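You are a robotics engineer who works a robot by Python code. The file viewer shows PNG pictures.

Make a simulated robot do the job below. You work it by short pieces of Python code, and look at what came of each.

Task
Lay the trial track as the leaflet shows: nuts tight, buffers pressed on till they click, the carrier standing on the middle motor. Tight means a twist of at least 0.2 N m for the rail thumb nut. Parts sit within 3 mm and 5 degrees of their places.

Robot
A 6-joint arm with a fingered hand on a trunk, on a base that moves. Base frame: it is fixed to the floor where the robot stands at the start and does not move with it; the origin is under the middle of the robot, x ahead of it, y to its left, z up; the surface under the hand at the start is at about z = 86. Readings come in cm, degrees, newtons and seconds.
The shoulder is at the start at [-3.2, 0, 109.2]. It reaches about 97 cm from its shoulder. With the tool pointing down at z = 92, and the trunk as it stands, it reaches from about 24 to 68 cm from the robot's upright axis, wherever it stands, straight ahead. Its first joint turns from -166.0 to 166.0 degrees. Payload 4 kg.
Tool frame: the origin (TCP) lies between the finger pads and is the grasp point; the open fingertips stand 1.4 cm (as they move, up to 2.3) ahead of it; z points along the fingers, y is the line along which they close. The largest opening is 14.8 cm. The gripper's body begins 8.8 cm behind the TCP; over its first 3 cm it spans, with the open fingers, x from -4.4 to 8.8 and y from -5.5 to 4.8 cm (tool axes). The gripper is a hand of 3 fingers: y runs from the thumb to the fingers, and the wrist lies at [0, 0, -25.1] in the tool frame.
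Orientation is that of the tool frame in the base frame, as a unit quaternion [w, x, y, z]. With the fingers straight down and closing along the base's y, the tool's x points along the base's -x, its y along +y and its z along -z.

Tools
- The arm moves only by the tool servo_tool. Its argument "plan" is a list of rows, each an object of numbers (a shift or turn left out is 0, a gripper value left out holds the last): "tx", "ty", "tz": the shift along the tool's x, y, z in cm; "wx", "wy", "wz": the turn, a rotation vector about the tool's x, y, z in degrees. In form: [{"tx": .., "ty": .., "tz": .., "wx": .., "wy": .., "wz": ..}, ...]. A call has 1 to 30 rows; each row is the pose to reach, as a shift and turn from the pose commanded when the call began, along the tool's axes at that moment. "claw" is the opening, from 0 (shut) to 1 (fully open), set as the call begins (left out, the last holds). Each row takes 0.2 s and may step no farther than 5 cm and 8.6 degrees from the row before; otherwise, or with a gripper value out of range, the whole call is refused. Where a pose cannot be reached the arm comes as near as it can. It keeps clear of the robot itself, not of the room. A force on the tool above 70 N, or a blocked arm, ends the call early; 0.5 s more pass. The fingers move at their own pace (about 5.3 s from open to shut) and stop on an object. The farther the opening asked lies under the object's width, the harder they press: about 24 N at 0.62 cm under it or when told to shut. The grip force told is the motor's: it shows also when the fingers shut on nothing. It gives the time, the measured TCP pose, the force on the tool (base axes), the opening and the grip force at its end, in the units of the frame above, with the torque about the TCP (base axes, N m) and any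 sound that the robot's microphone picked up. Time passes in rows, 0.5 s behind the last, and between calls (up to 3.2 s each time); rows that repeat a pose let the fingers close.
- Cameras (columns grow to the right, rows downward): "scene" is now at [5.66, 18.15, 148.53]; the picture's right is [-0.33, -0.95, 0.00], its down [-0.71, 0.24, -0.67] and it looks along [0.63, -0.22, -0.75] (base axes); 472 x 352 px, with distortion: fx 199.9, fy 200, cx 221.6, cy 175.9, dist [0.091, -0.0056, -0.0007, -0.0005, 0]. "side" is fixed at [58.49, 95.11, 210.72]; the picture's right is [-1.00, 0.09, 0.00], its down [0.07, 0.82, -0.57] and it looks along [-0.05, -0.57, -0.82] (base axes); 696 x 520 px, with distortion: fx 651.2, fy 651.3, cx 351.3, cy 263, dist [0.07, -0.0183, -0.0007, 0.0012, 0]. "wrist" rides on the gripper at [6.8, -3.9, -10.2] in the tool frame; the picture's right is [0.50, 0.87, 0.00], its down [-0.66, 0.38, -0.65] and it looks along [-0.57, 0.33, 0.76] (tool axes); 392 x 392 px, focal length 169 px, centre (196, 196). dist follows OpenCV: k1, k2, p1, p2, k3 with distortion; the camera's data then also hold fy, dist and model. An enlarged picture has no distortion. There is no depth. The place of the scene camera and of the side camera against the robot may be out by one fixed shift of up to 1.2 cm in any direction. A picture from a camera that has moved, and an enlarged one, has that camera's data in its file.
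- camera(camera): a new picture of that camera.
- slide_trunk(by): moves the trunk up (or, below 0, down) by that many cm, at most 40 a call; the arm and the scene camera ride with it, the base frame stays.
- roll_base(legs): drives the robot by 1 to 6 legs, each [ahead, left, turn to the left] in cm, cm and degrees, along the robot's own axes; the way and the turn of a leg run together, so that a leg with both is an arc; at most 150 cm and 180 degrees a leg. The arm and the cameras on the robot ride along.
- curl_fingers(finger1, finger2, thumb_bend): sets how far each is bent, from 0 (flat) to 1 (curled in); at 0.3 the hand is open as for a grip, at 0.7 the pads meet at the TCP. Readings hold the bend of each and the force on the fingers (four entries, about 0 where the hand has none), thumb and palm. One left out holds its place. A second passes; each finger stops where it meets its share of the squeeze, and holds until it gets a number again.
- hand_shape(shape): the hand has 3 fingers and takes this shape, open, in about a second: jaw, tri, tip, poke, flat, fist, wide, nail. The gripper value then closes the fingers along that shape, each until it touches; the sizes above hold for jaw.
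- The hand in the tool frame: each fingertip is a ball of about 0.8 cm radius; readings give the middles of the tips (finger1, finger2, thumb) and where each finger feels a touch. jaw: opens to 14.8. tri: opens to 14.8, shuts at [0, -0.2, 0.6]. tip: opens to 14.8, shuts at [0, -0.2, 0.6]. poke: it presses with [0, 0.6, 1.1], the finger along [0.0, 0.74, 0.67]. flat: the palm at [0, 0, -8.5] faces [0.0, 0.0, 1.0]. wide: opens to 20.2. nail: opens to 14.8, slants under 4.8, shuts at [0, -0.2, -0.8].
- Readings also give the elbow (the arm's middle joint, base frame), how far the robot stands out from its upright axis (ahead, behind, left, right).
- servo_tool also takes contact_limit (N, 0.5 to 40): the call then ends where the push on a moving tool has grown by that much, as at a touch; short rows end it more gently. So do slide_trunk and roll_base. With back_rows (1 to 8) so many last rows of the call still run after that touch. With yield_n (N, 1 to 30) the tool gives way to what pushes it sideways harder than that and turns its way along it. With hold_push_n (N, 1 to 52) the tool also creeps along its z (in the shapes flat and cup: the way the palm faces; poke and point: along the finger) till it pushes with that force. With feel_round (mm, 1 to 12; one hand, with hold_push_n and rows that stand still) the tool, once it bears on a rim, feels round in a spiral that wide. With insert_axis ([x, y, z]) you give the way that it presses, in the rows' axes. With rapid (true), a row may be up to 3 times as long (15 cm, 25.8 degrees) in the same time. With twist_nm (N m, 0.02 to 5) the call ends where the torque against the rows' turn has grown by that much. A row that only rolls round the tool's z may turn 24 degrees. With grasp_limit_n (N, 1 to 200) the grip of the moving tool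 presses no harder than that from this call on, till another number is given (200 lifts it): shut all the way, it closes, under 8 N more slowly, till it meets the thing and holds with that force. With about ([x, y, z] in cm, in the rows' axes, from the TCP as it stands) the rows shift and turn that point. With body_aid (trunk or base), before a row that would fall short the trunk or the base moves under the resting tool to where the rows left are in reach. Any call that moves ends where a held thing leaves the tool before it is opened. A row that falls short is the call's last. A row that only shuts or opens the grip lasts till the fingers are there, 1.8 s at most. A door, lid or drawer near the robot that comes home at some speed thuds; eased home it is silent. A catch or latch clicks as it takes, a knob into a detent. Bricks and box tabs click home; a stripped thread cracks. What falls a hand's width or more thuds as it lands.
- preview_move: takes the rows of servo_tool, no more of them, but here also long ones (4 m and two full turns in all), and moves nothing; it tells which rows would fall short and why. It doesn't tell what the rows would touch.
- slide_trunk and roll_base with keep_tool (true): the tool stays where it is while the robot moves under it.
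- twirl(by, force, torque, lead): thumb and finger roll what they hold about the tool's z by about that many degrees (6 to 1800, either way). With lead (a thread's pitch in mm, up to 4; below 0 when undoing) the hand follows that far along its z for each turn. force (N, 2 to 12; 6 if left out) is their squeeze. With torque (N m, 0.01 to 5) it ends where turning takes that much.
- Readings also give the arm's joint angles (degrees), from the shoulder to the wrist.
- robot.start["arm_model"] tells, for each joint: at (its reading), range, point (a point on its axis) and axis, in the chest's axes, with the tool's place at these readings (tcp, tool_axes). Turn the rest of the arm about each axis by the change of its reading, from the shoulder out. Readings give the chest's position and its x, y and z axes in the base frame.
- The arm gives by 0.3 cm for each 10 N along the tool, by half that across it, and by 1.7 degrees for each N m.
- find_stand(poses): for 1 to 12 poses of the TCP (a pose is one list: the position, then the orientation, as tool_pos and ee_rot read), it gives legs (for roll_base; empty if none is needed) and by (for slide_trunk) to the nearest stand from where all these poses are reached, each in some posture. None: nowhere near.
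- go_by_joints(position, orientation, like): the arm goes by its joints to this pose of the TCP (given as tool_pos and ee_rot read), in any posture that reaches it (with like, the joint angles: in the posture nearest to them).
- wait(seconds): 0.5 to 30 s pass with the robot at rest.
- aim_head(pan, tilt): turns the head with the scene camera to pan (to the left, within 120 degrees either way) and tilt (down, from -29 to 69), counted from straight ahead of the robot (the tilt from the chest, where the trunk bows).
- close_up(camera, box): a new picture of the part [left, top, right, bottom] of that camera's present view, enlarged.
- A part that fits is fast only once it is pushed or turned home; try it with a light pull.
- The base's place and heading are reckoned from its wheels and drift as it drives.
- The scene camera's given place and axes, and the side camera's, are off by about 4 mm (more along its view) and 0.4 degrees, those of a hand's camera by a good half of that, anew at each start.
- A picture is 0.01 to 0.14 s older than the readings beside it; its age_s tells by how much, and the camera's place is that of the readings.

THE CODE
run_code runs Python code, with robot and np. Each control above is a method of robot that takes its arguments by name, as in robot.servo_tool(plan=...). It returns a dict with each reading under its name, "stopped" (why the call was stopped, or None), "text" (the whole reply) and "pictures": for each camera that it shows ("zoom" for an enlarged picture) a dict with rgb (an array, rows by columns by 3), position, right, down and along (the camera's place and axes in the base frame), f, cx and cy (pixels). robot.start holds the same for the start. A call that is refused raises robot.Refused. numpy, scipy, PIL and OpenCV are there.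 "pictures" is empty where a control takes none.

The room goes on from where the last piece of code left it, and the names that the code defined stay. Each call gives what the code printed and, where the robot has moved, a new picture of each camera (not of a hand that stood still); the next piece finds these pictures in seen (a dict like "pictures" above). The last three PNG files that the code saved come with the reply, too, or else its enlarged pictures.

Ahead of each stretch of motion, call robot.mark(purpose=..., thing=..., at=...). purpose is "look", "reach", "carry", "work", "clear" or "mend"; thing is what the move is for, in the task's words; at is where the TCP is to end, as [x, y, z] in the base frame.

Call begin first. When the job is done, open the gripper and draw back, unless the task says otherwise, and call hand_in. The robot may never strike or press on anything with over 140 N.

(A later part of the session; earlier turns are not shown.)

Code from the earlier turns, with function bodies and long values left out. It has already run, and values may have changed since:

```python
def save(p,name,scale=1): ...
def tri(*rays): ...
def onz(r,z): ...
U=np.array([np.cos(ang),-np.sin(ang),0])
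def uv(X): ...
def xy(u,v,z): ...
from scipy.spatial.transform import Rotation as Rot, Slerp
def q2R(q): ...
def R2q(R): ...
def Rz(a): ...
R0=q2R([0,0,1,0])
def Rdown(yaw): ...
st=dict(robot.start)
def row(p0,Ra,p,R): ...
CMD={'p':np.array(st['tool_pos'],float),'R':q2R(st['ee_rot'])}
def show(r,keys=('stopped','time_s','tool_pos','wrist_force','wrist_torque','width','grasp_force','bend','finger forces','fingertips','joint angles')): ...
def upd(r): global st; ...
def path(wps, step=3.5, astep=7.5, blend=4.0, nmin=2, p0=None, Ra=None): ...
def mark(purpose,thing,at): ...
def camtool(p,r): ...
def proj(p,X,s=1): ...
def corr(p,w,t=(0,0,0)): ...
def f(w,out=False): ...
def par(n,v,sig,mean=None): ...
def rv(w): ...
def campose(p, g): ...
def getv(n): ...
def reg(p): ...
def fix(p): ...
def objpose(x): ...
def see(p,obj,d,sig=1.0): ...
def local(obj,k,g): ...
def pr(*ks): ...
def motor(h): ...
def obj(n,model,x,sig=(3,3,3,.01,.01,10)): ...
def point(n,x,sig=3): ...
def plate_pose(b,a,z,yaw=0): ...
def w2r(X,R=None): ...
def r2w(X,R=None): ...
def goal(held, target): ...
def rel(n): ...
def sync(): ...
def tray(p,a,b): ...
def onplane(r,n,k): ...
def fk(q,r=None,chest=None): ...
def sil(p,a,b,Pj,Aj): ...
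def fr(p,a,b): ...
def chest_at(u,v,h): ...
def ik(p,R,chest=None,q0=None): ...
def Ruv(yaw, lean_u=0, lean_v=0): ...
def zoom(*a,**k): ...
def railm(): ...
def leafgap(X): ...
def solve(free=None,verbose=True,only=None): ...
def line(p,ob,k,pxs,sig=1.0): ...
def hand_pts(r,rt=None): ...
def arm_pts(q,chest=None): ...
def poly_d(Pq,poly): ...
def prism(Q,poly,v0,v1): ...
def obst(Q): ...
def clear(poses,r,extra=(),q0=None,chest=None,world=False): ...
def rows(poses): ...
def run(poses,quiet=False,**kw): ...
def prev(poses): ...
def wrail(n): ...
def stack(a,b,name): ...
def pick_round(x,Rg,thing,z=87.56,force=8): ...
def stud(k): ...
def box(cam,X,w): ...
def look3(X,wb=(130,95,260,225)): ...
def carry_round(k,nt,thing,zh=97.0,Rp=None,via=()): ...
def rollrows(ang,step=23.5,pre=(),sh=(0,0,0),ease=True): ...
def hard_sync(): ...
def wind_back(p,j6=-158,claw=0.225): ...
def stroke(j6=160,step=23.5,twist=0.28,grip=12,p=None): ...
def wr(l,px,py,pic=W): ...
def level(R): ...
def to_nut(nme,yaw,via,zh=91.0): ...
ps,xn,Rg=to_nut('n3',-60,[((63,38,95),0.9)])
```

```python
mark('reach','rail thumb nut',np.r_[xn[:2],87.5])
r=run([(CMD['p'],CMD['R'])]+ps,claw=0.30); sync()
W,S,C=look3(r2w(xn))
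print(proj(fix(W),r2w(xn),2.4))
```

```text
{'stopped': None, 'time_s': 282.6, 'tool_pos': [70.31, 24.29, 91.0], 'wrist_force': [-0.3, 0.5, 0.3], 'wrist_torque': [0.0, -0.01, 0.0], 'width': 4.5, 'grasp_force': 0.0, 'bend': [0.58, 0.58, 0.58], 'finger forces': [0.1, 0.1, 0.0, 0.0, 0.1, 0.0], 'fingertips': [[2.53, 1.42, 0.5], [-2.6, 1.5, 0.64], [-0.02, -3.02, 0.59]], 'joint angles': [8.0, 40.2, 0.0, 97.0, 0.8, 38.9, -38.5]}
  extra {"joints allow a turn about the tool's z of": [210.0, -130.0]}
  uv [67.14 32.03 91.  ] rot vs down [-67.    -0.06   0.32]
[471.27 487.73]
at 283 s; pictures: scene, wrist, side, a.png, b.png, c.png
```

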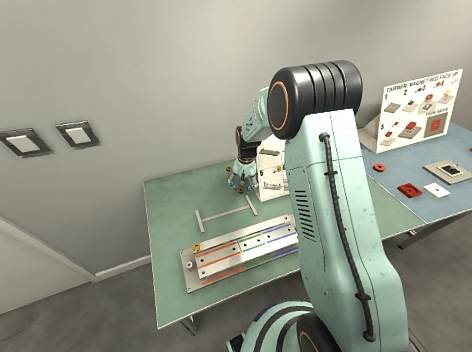

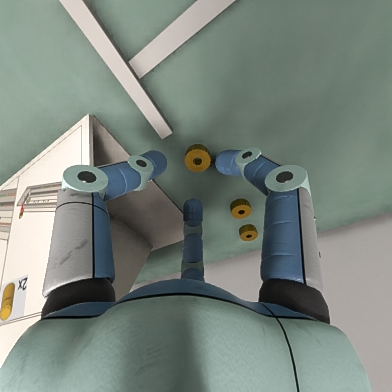

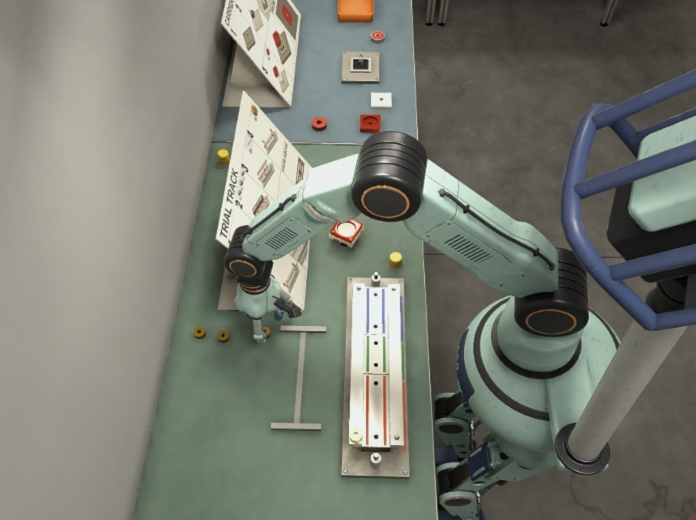

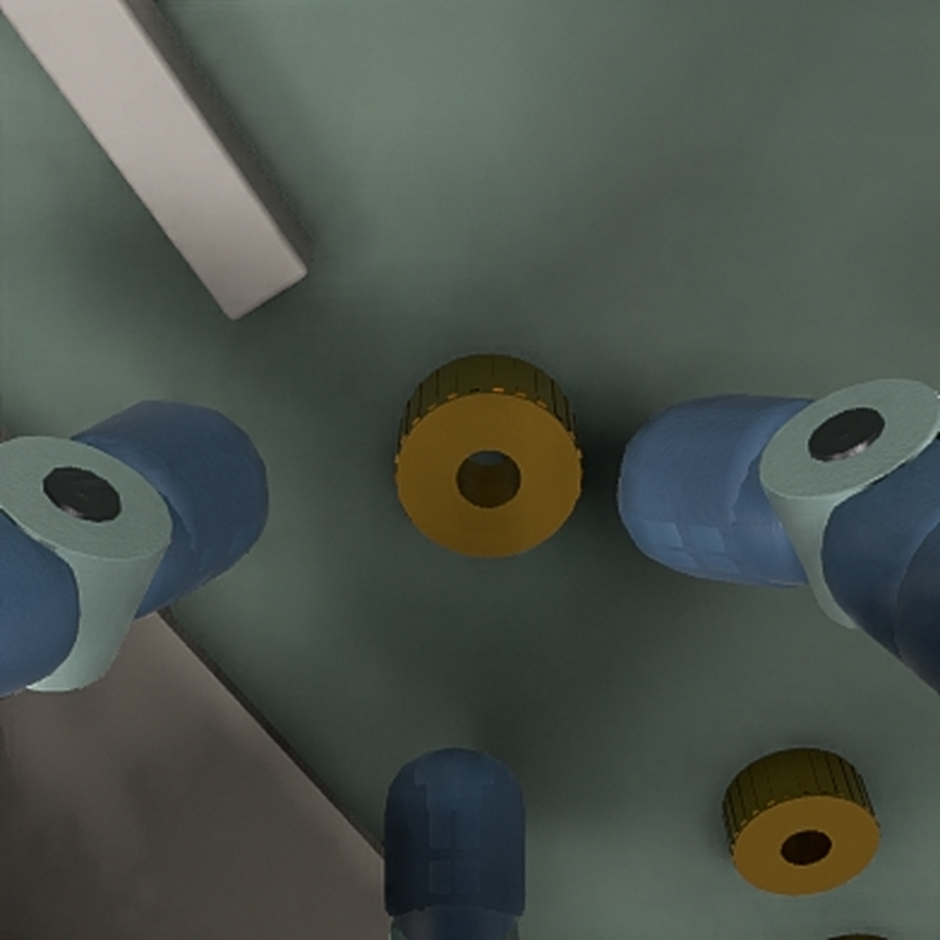

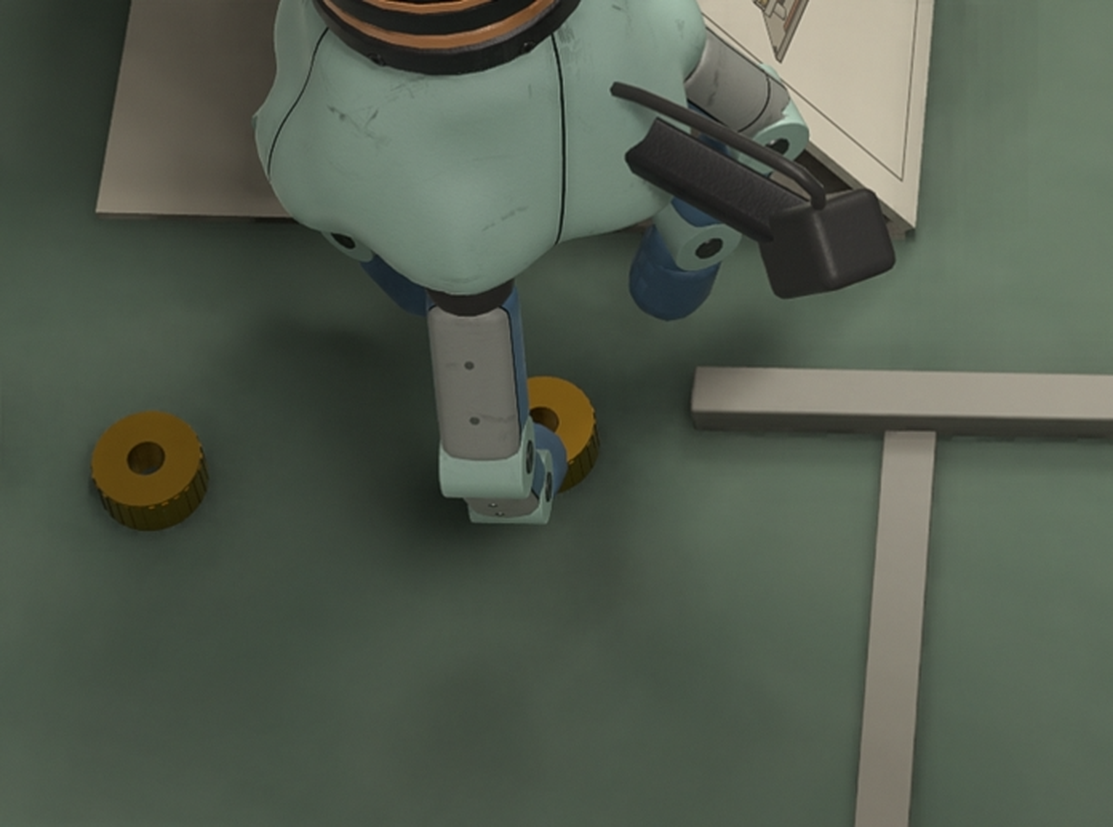

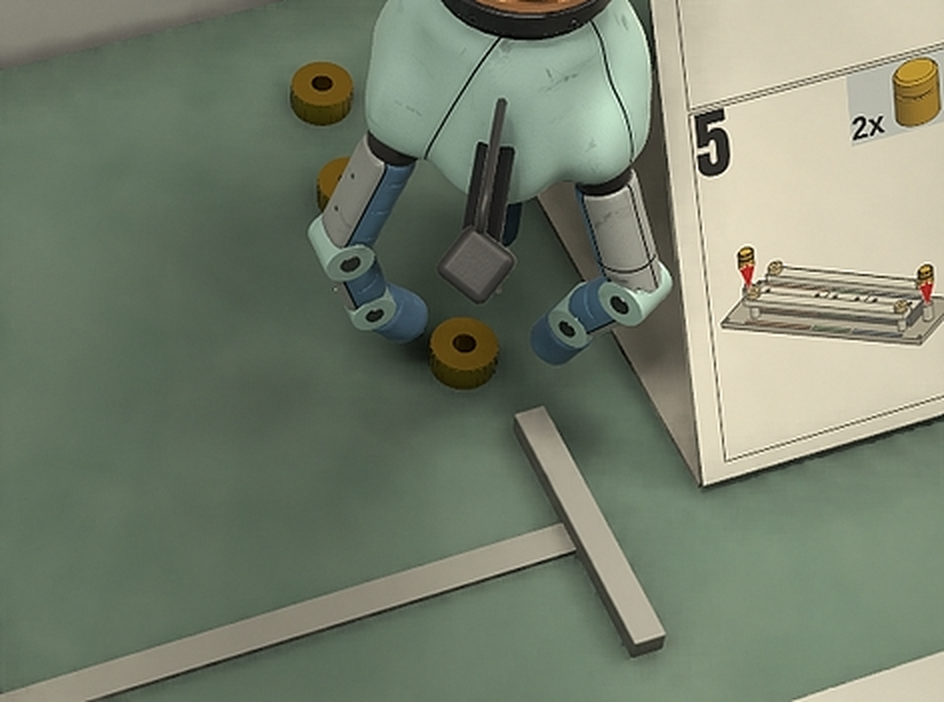

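```python
xw=onz(fr(W,488.5,479),87.2); print('nut',uv(xw), 'n2',uv(onz(fr(W,806,847),87.2)))
print('tri',uv(tri(fr(W,488.5,479),fr(C,464,344))[0]) if isinstance(tri(fr(W,488.5,479),fr(C,464,344)),tuple) else uv(tri(fr(W,488.5,479),fr(C,464,344))))
for z in (86.6,86.8,87.0): print(z,uv(onz(fr(W,307,272),z)),uv(onz(fr(W,235,320),z)),uv(onz(fr(S,692,412),z)),uv(onz(fr(C,516,413),z)))
print(clear([(np.r_[w2r(xw)[:2],z],Ruv(-50)) for z in (87.5,90,93,96)],2.6)[0])
```

```text
nut [67.53 32.96 87.2 ] n2 [76.29 34.12 87.2 ]
tri [67.32 32.95 87.55]
86.6 [64.23 32.29 86.6 ] [64.27 31.16 86.6 ] [64.17 32.02 86.6 ] [64.41 31.94 86.6 ]
86.8 [64.18 32.35 86.8 ] [64.22 31.23 86.8 ] [64.14 32.13 86.8 ] [64.28 32.02 86.8 ]
87.0 [64.14 32.41 87.  ] [64.17 31.31 87.  ] [64.11 32.24 87.  ] [64.15 32.09 87.  ]
{'leaf': (1.27, 'body', 1), 'prop': (9.57, 'body', 0), 'foot': (3.46, 'finger', 0), 'wall': (15.62, 'knuckle', 3), 'leaf2': (67.57, 'body', 0)}
at 283 s; pictures: none, as the robot has not moved
```

```python
def pick_round(x,Rg,thing,z=87.56,force=8,claw=None):
    pg=np.r_[x[:2],z]; mark('reach',thing,pg); kw={} if claw is None else dict(claw=claw)
    r=run(path([(pg+[0,0,1.5],Rg),(pg,Rg)],step=0.8,blend=0.5),contact_limit=4,**kw)
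    if r['tool_pos'][2]>z+0.25: print('HIGH'); return None
    r=run([(CMD['p'],CMD['R'])]*2,claw=0.0,grasp_limit_n=force); return r
r=pick_round(w2r(xw+U*0.1),Ruv(-48),'rail thumb nut',claw=0.235)
W=zoom('wrist',[130,95,260,225],'a.png')
```

```text
{'stopped': None, 'time_s': 284.6, 'tool_pos': [70.76, 24.51, 87.58], 'wrist_force': [0.2, -0.1, 0.8], 'wrist_torque': [0.03, -0.02, 0.02], 'width': 3.48, 'grasp_force': 0.0, 'bend': [0.61, 0.61, 0.6], 'finger forces': [0.0, 0.0, 0.1, 0.1, 0.1, 0.0], 'fingertips': [[2.11, 1.15, 0.65], [-2.14, 1.39, 0.59], [0.01, -2.51, 0.58]], 'joint angles': [7.4, 44.2, 0.0, 96.2, 0.6, 35.3, -50.3]}
  extra {"joints allow a turn about the tool's z of": [220.0, -120.0]}
  uv [67.56 32.3  87.58] rot vs down [-54.51  -0.15  -0.05]
{'stopped': None, 'time_s': 286.1, 'tool_pos': [70.76, 24.51, 87.57], 'wrist_force': [-0.5, -0.1, -0.1], 'wrist_torque': [0.02, 0.0, 0.03], 'width': 2.11, 'grasp_force': 5.7, 'bend': [0.65, 0.65, 0.64], 'finger forces': [5.1, 5.0, 0.0, 0.0, 5.2, 0.1], 'fingertips': [[1.49, 0.79, 0.54], [-1.52, 0.96, 0.64], [-0.03, -1.73, 0.55]], 'joint angles': [7.4, 44.2, 0.0, 96.2, 0.6, 35.3, -50.3]}
  extra {'mean force': [0.13, 0.04, 0.31], 'touch': [[1.0, 0.51, 0.61], [-1.02, 0.6, 0.57], [0.06, -1.32, 0.59]], "joints allow a turn about the tool's z of": [220.0, -120.0]}
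  uv [67.56 32.3  87.57] rot vs down [-54.51  -0.15  -0.05]
at 286 s; pictures: scene, wrist, side, a.png
```

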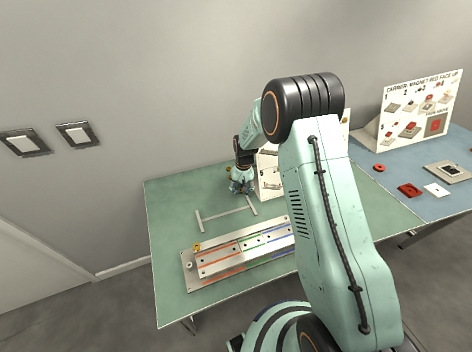

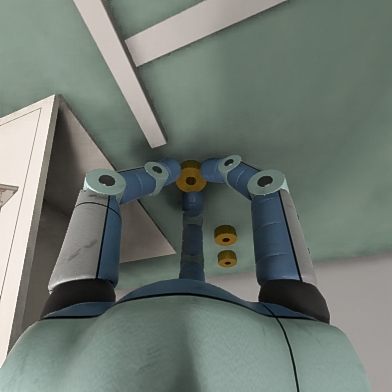

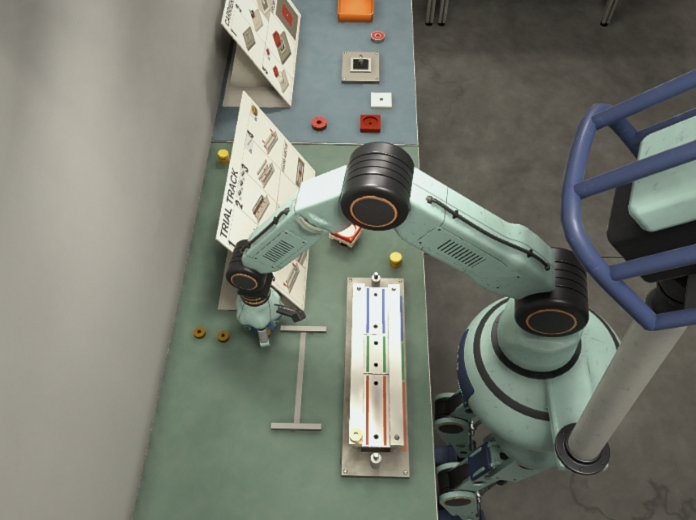

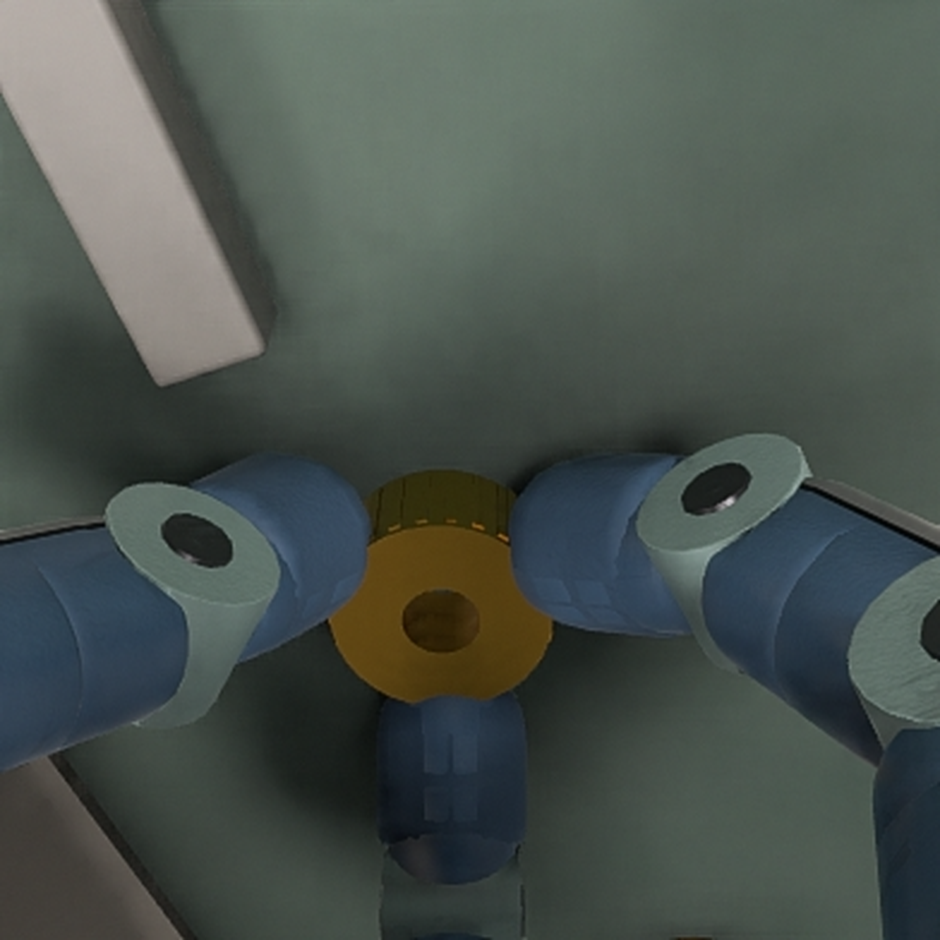

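```python
def yaw_uv(R): return Rot.from_matrix(R@R0.T).as_euler('zxy',degrees=True)[0]+6.45
def to_stud(k,via,zh=96.3,j6=-159,zl=91.5):
    s_=w2r(stud(k)); po=np.r_[s_[:2],zh]; y0=yaw_uv(CMD['R']); p0=CMD['p'].copy(); q0=st['joint angles']
    qg,_=ik(np.r_[s_[:2],93.6],Ruv(y0)); dy=qg[6]-j6
    wps=[(np.r_[p0[:2],zl],Ruv(y0))]+[(w2r(xy(*v_)),Ruv(y0+dy*f_)) for v_,f_ in via]+[(po,Ruv(y0+dy))]
    ps=path(wps,step=3.2,astep=8.3,blend=3.0)
    b_,qs=clear(ps,1.8); print(dy,len(ps),b_,qs[-1]); t_=prev(ps); print(t_)
    ok=t_.startswith('every') and min(v[0] for v in b_.values())>0.7
    return ps,ok,s_
ps,ok,s_=to_stud('sfR',[((59,33.5,96),0.25)])
if ok:
    mark('carry','rail thumb nut',np.r_[s_[:2],93.6]); r=run(ps); sync()
    W,S,C=look3(stud('sfR')); print(proj(fix(W),stud('sfR'),2.4))
```

```text
86.27972099100177 15 {'leaf': (1.26, 'body', 0), 'prop': (9.56, 'body', 0), 'foot': (4.26, 'finger', 0), 'wall': (15.95, 'knuckle', 0), 'leaf2': (61.13, 'cam', 14)} [  26.11   17.34    0.    131.1     4.01   27.8  -158.39]
every row is in reach
{'stopped': None, 'time_s': 289.4, 'tool_pos': [49.59, 18.0, 96.2], 'wrist_force': [0.4, -0.6, -0.2], 'wrist_torque': [-0.01, -0.03, 0.01], 'width': 2.14, 'grasp_force': 5.7, 'bend': [0.65, 0.65, 0.64], 'finger forces': [4.4, 4.3, 0.1, 0.0, 4.3, 0.0], 'fingertips': [[1.49, 0.79, 0.54], [-1.52, 0.96, 0.64], [0.03, -1.85, 0.53]], 'joint angles': [26.3, 17.5, 0.0, 131.2, 4.2, 27.2, -158.8]}
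  extra {'touch': [[0.96, 0.56, 0.63], [-0.99, 0.58, 0.58], [0.04, -1.26, 0.53]], "joints allow a turn about the tool's z of": [330.0, -10.0]}
  uv [47.25 23.46 96.2 ] rot vs down [31.91 -0.16 -0.28]
[460.88 475.83]
at 289 s; pictures: scene, wrist, side, a.png, b.png, c.png
```

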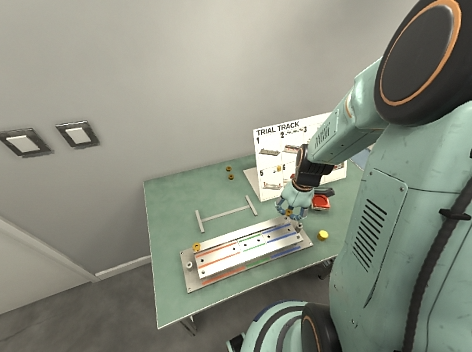

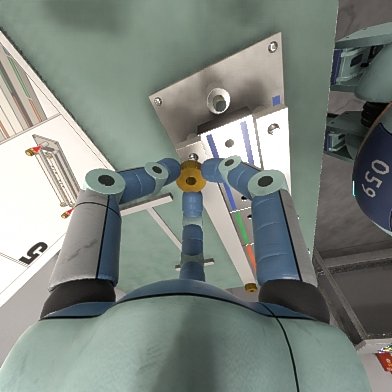

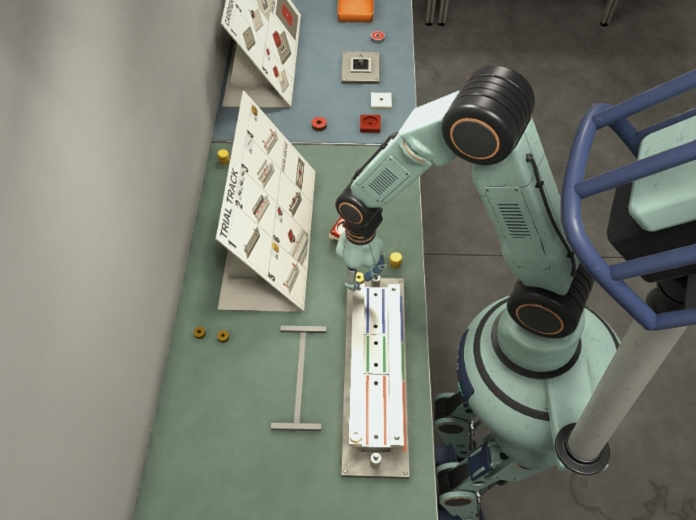

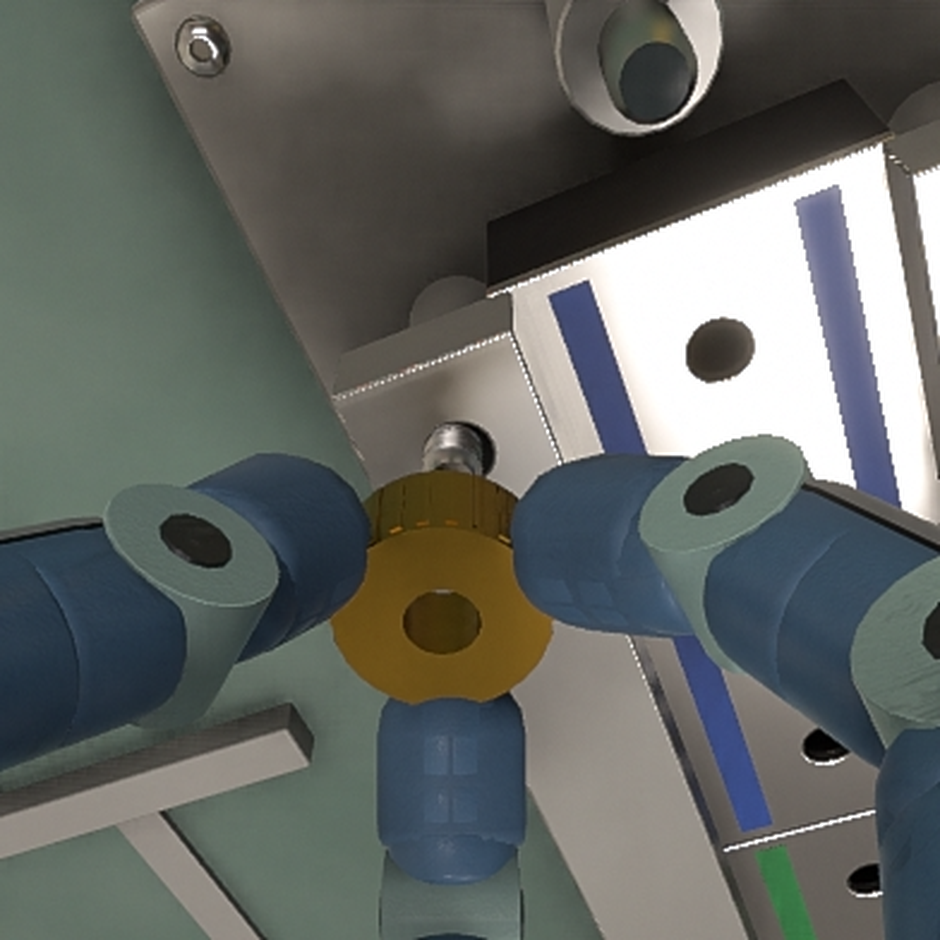

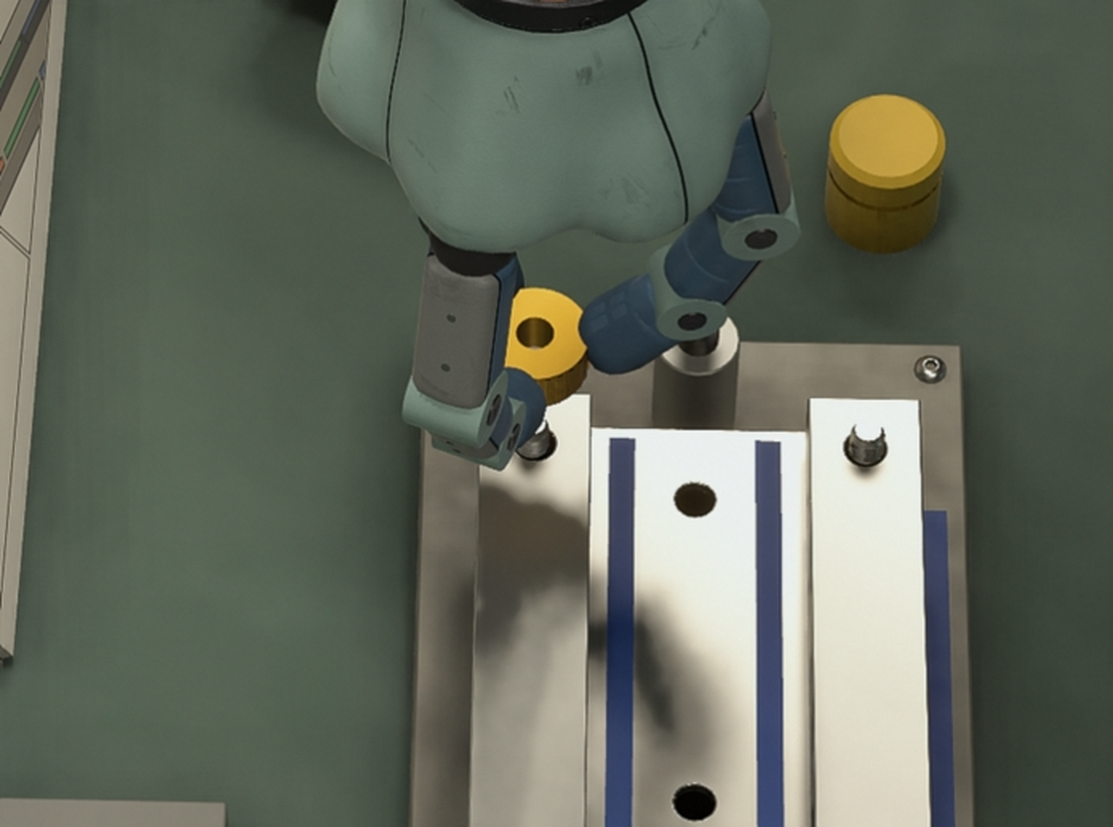

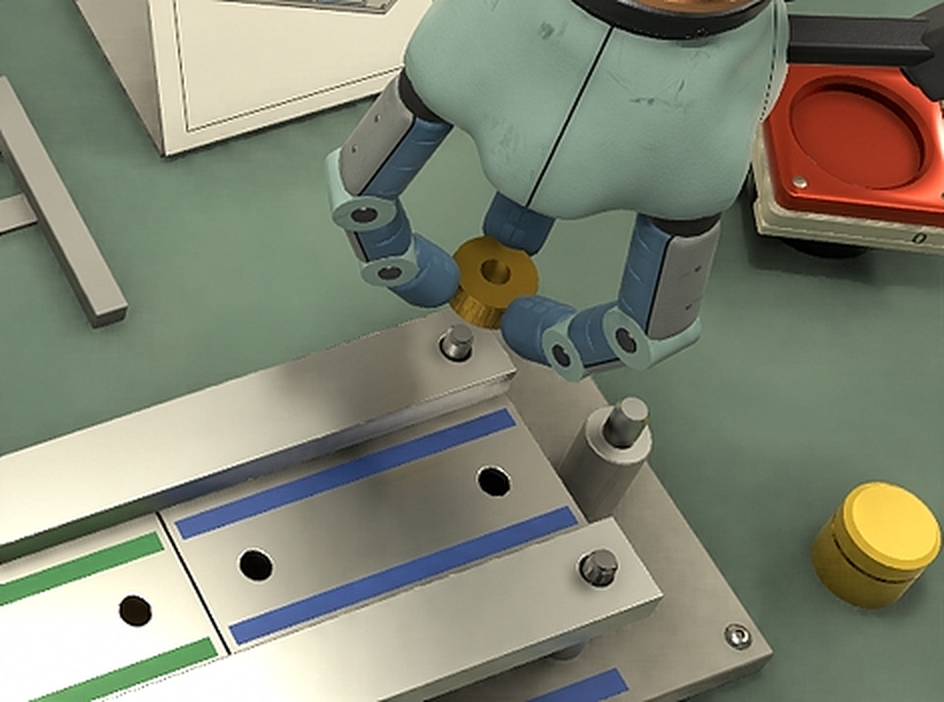

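```python
ZS=92.33
nt=onplane(tray(W,442,622),[0,0,1],0.37); Rn=q2R(st['ee_rot']); nw=np.array(st['tool_pos'])+Rn@nt
sx=w2r(onz(fr(W,454,481),ZS)); print(nt,'wrist',sx-nw,sx)
print('scene',w2r(onz(fr(C,461,332),ZS))-w2r(onz(fr(C,495.5,271),nw[2])))
print('side',w2r(onz(fr(S,536,429),ZS))-w2r(onz(fr(S,535,333),nw[2])))
Wz=zoom('wrist',[173,138,213,178],'a.png')
```

```text
[ 0.06 -0.07  0.37] wrist [ 0.05  0.23 -3.5 ] [49.63 18.14 92.33]
scene [ 0.09  0.16 -3.5 ]
side [-0.03  0.31 -3.5 ]
at 289 s; pictures: a.png
```

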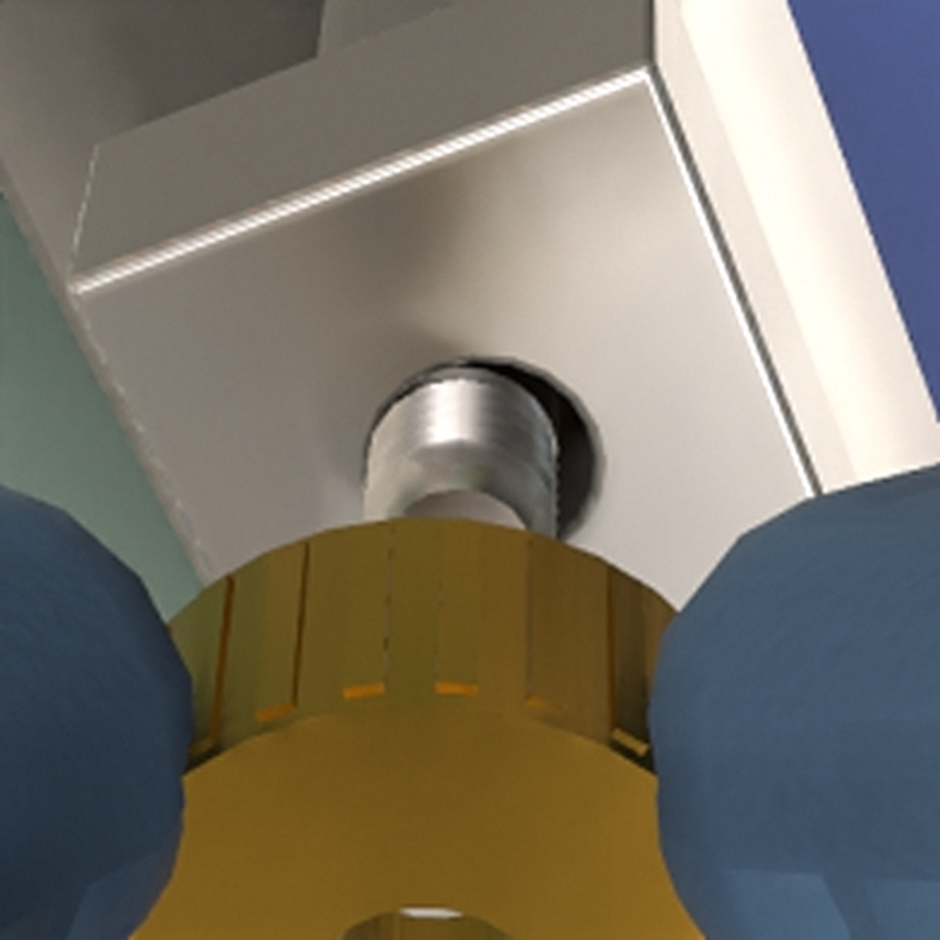

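```python
def set_on(d):
    p=CMD['p']+np.r_[d[:2],0]; Rc=level(CMD['R'])
    ps=path([(np.r_[p[:2],95.0],Rc),(np.r_[p[:2],94.2],Rc)],step=1.2,blend=0.5)[:-1]+[(np.r_[p[:2],z],Rc) for z in np.arange(94.15,93.35,-0.12)]
    return run(ps,contact_limit=2.5,claw=0.0,grasp_limit_n=9)
r=set_on([0.05,0.23])
W,S,C=look3(stud('sfR'))
```

```text
{'stopped': "stopped in row 10: the force on the tool changed by as much as was asked; the commanded pose now lies on the row's line, as far along as the tool got", 'time_s': 292.1, 'tool_pos': [49.55, 18.29, 93.59], 'wrist_force': [-0.3, 0.7, -2.3], 'wrist_torque': [-0.01, 0.0, 0.0], 'width': 2.23, 'grasp_force': 5.5, 'bend': [0.65, 0.65, 0.63], 'finger forces': [5.1, 4.9, 0.1, 0.0, 4.8, 0.0], 'fingertips': [[1.49, 0.79, 0.54], [-1.53, 0.77, 0.59], [0.02, -1.88, 0.43]], 'joint angles': [25.8, 21.1, 0.0, 131.7, 4.6, 23.1, -158.7]}
  extra {'touch': [[1.04, 0.49, 0.62], [-0.94, 0.54, 0.53], [0.17, -1.25, 0.5]], "joints allow a turn about the tool's z of": [330.0, -10.0], 'stopped in row 10': "the force on the tool changed by as much as was asked; the commanded pose now lies on the row's line, as far along as the tool got"}
  uv [47.18 23.74 93.59] rot vs down [31.8  -0.16 -0.28]
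at 292 s; pictures: scene, wrist, side, a.png, b.png, c.png
```

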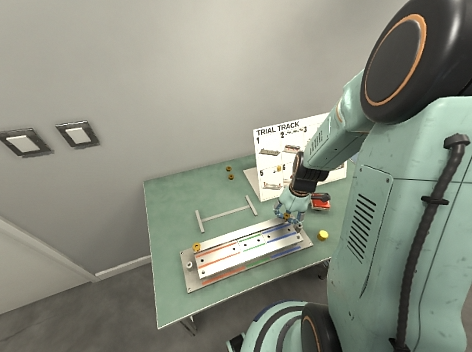

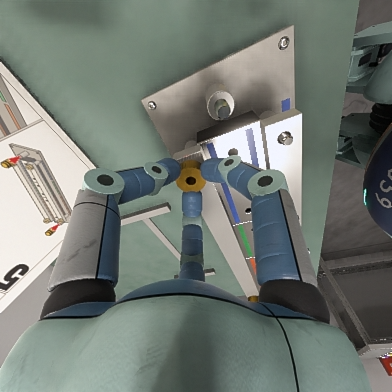

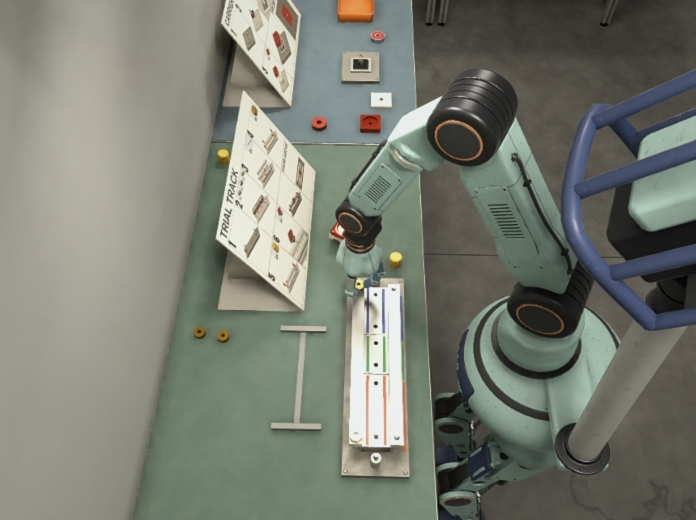

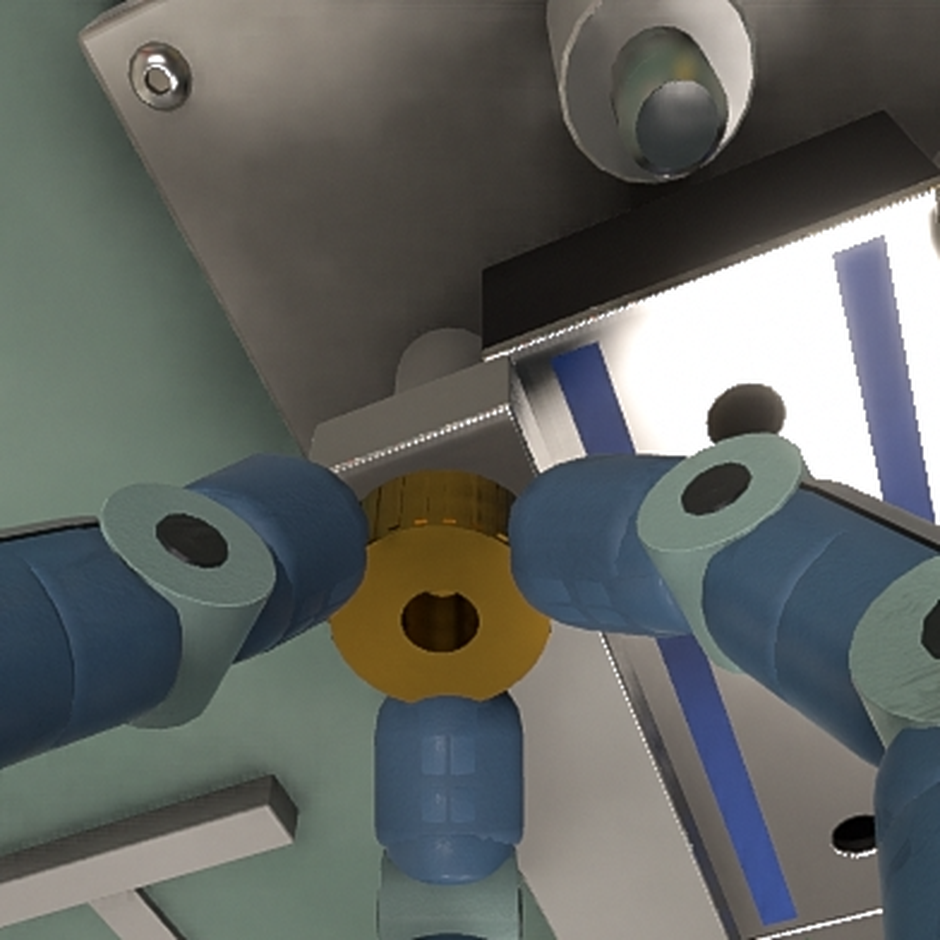

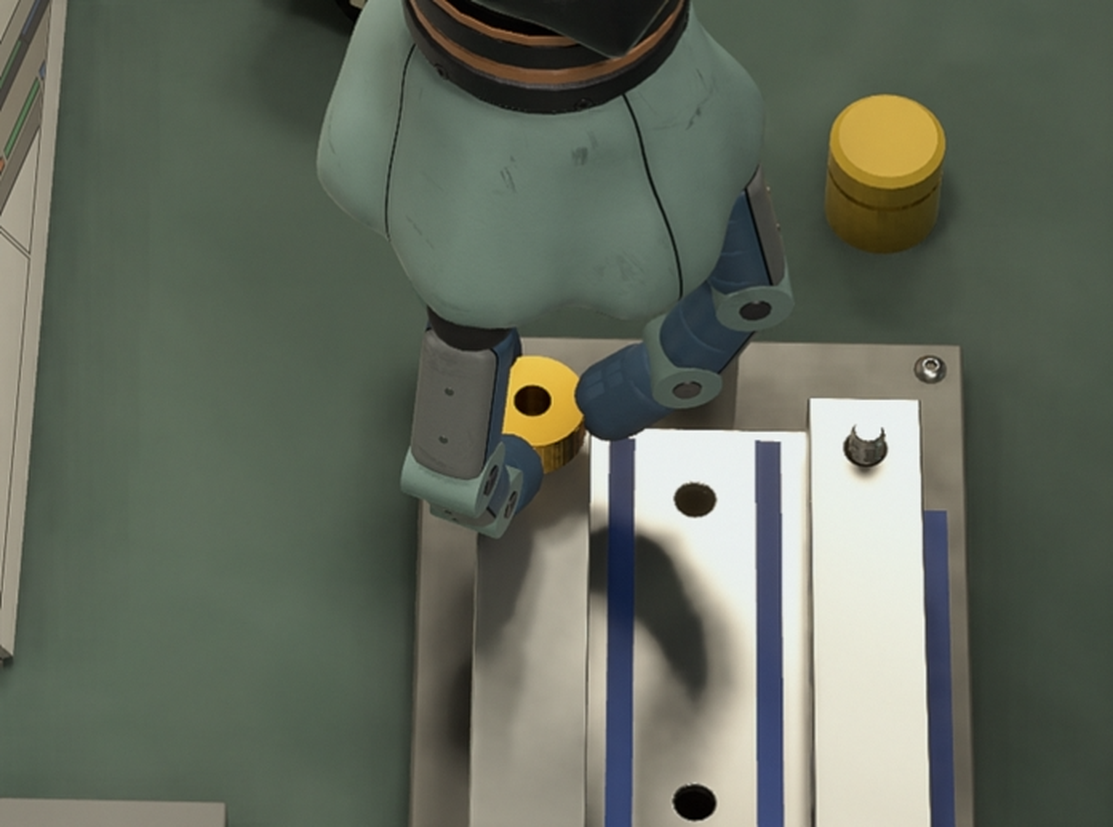

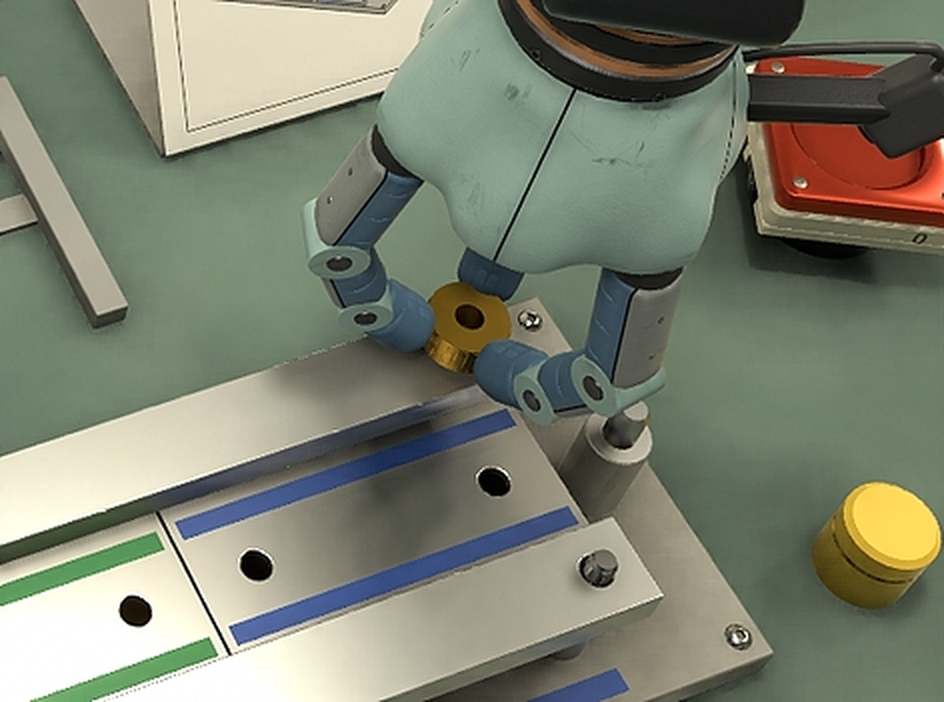

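```python
mark('work','rail thumb nut',np.r_[CMD['p'][:2],93.15])
hard_sync()
r=stroke(step=23.5,twist=0.2,grip=11)
if not r['stopped']:
    r=wind_back(CMD['p']+[0,0,-0.1],claw=0.22)
Wz=zoom('wrist',[161,150,221,210],'b.png')
Cz=zoom('scene',box('scene',w2r(stud('sfR')),50),'c.png')
```

```text
{'stopped': None, 'time_s': 295.5, 'tool_pos': [49.61, 18.2, 93.51], 'wrist_force': [-0.1, -0.8, -3.5], 'wrist_torque': [-0.02, -0.01, 0.01], 'width': 2.08, 'grasp_force': 11.1, 'bend': [0.65, 0.66, 0.64], 'finger forces': [9.9, 8.7, 0.0, 0.0, 9.6, 0.0], 'fingertips': [[1.49, 0.79, 0.54], [-1.4, 0.79, 0.44], [-0.04, -1.83, 0.51]], 'joint angles': [25.9, 21.3, 0.0, 131.6, 4.7, 23.2, 159.7]}
  extra {'touch': [[1.01, 0.46, 0.66], [-0.95, 0.74, 0.43], [0.06, -1.24, 0.46]], "joints allow a turn about the tool's z of": [10.0, -330.0]}
  uv [47.25 23.66 93.51] rot vs down [73.17 -0.02 -0.16]
{'stopped': None, 'time_s': 299.9, 'tool_pos': [49.62, 18.22, 93.54], 'wrist_force': [-0.3, 0.1, 0.9], 'wrist_torque': [0.03, 0.03, 0.0], 'width': 3.31, 'grasp_force': 0.1, 'bend': [0.61, 0.61, 0.61], 'finger forces': [0.0, 0.1, 0.0, 0.0, 0.0, 0.0], 'fingertips': [[2.15, 1.18, 0.55], [-2.17, 1.23, 0.64], [0.01, -2.31, 0.59]], 'joint angles': [26.0, 21.3, 0.0, 131.7, 5.4, 23.2, -159.0]}
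  extra {"joints allow a turn about the tool's z of": [330.0, -10.0]}
  uv [47.26 23.68 93.54] rot vs down [31.1   0.17 -0.19]
at 300 s; pictures: scene, wrist, side, b.png, c.png
```

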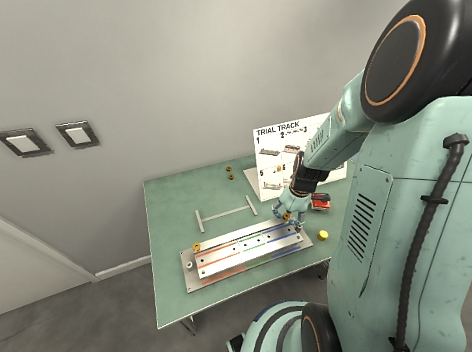

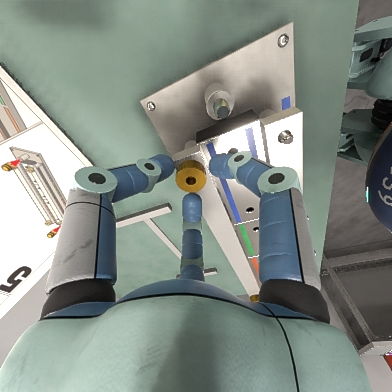

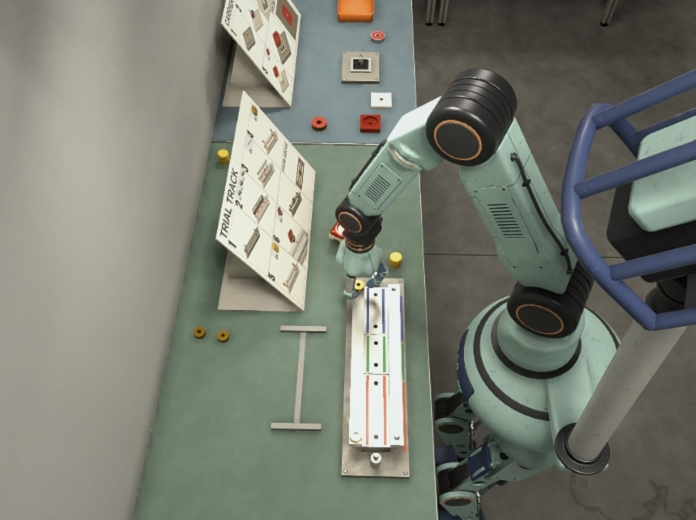

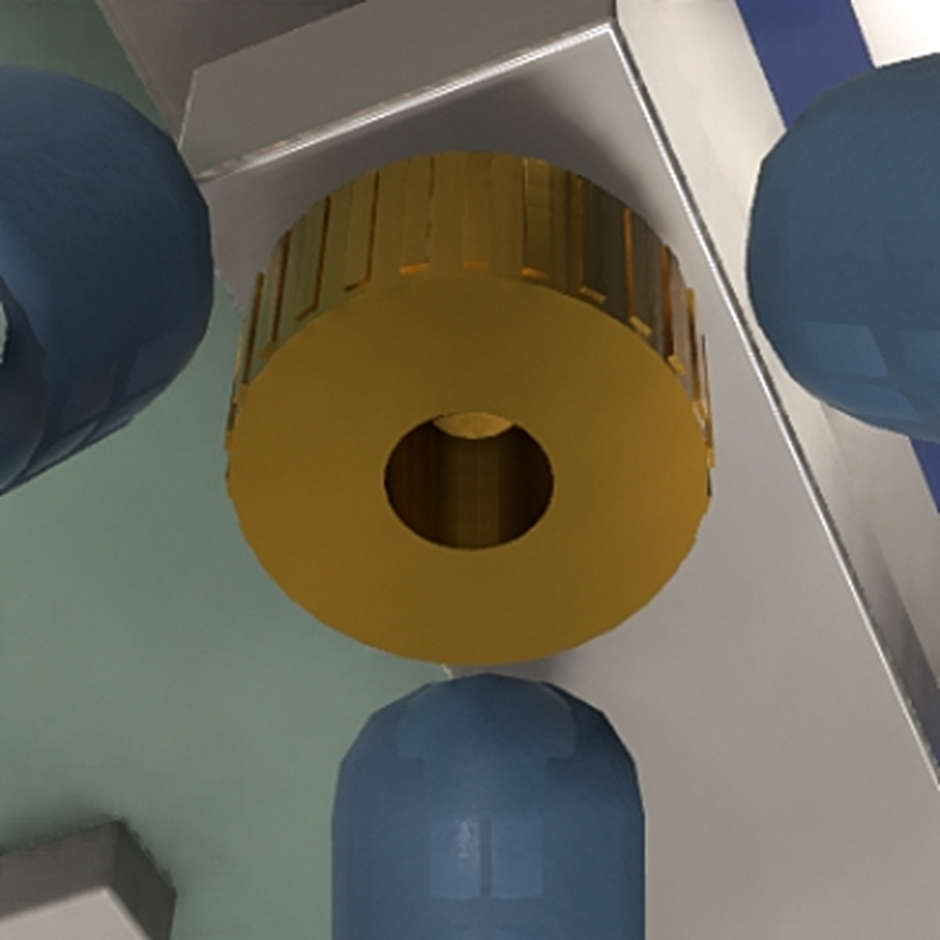

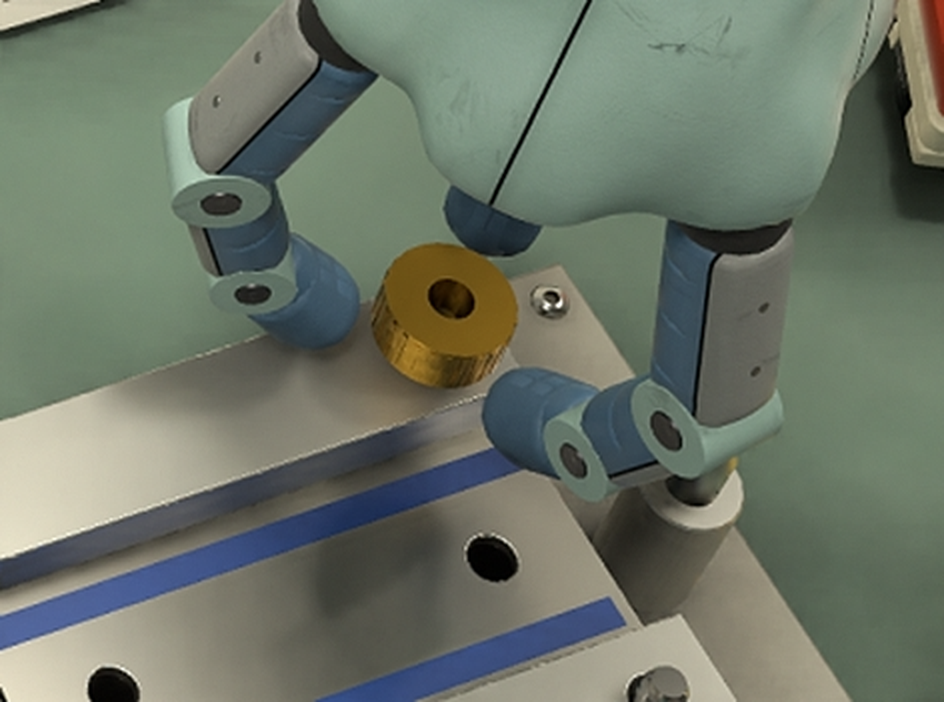

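```python
r=stroke(step=23.5,twist=0.2,grip=11,p=CMD['p']+[0,0,-0.12])
if not r['stopped']:
    r=wind_back(CMD['p']+[0,0,-0.1],claw=0.22); zu=CMD['p'][2]
    r=stroke(step=23.5,twist=0.2,grip=11)
    if not r['stopped']:
        r=wind_back(CMD['p']+[0,0,np.clip(93.22-zu,-0.12,0.05)],claw=0.22)
Wz=zoom('wrist',[161,150,221,210],'b.png')
Cz=zoom('scene',box('scene',w2r(stud('sfR')),50),'c.png')
```

```text
{'stopped': None, 'time_s': 303.7, 'tool_pos': [49.76, 18.06, 93.28], 'wrist_force': [-0.2, -5.4, -0.1], 'wrist_torque': [-0.05, 0.02, 0.03], 'width': 2.04, 'grasp_force': 11.9, 'bend': [0.66, 0.65, 0.64], 'finger forces': [9.9, 9.8, 0.0, 0.0, 9.7, 0.0], 'fingertips': [[1.36, 0.81, 0.61], [-1.48, 0.93, 0.56], [-0.03, -1.71, 0.57]], 'joint angles': [26.0, 21.7, 0.0, 131.5, 4.8, 23.0, 161.1]}
  extra {'touch': [[0.92, 0.64, 0.64], [-0.99, 0.68, 0.51], [-0.05, -1.23, 0.59]], "joints allow a turn about the tool's z of": [10.0, -330.0]}
  uv [47.42 23.54 93.28] rot vs down [71.61 -0.03 -0.16]
{'stopped': None, 'time_s': 308.9, 'tool_pos': [49.78, 18.16, 93.38], 'wrist_force': [0.8, 0.0, -0.2], 'wrist_torque': [0.01, 0.02, -0.02], 'width': 3.35, 'grasp_force': 0.1, 'bend': [0.61, 0.61, 0.61], 'finger forces': [0.1, 0.0, 0.1, 0.0, 0.1, 0.1], 'fingertips': [[2.14, 1.31, 0.58], [-2.14, 1.25, 0.6], [0.02, -2.42, 0.51]], 'joint angles': [25.9, 21.8, 0.0, 131.3, 5.0, 23.3, -158.6]}
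  extra {"joints allow a turn about the tool's z of": [330.0, -10.0]}
  uv [47.42 23.64 93.38] rot vs down [31.32  0.22  0.06]
{'stopped': None, 'time_s': 314.1, 'tool_pos': [49.73, 18.27, 93.32], 'wrist_force': [1.5, -0.7, -3.0], 'wrist_torque': [0.05, 0.01, 0.03], 'width': 2.06, 'grasp_force': 10.8, 'bend': [0.65, 0.66, 0.64], 'finger forces': [9.1, 8.4, 0.1, 0.0, 8.3, 0.0], 'fingertips': [[1.48, 0.92, 0.6], [-1.39, 0.91, 0.65], [0.0, -1.76, 0.53]], 'joint angles': [26.0, 21.7, 0.0, 131.6, 5.5, 22.9, 159.5]}
  extra {'touch': [[1.03, 0.64, 0.69], [-0.94, 0.72, 0.57], [0.06, -1.24, 0.5]], "joints allow a turn about the tool's z of": [10.0, -330.0]}
  uv [47.36 23.74 93.32] rot vs down [72.5   0.04 -0.25]
{'stopped': None, 'time_s': 319.2, 'tool_pos': [49.62, 18.23, 93.4], 'wrist_force': [0.2, -0.7, -0.1], 'wrist_torque': [-0.02, 0.01, -0.02], 'width': 3.25, 'grasp_force': 0.1, 'bend': [0.61, 0.61, 0.61], 'finger forces': [0.0, 0.0, 0.0, 0.1, 0.0, 0.1], 'fingertips': [[2.18, 1.17, 0.65], [-2.15, 1.14, 0.53], [0.05, -2.4, 0.54]], 'joint angles': [25.9, 21.8, 0.0, 131.5, 4.8, 23.0, -157.3]}
  extra {"joints allow a turn about the tool's z of": [330.0, -10.0]}
  uv [47.26 23.69 93.4 ] rot vs down [30.02  0.08  0.14]
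at 319 s; pictures: scene, wrist, side, b.png, c.png
```

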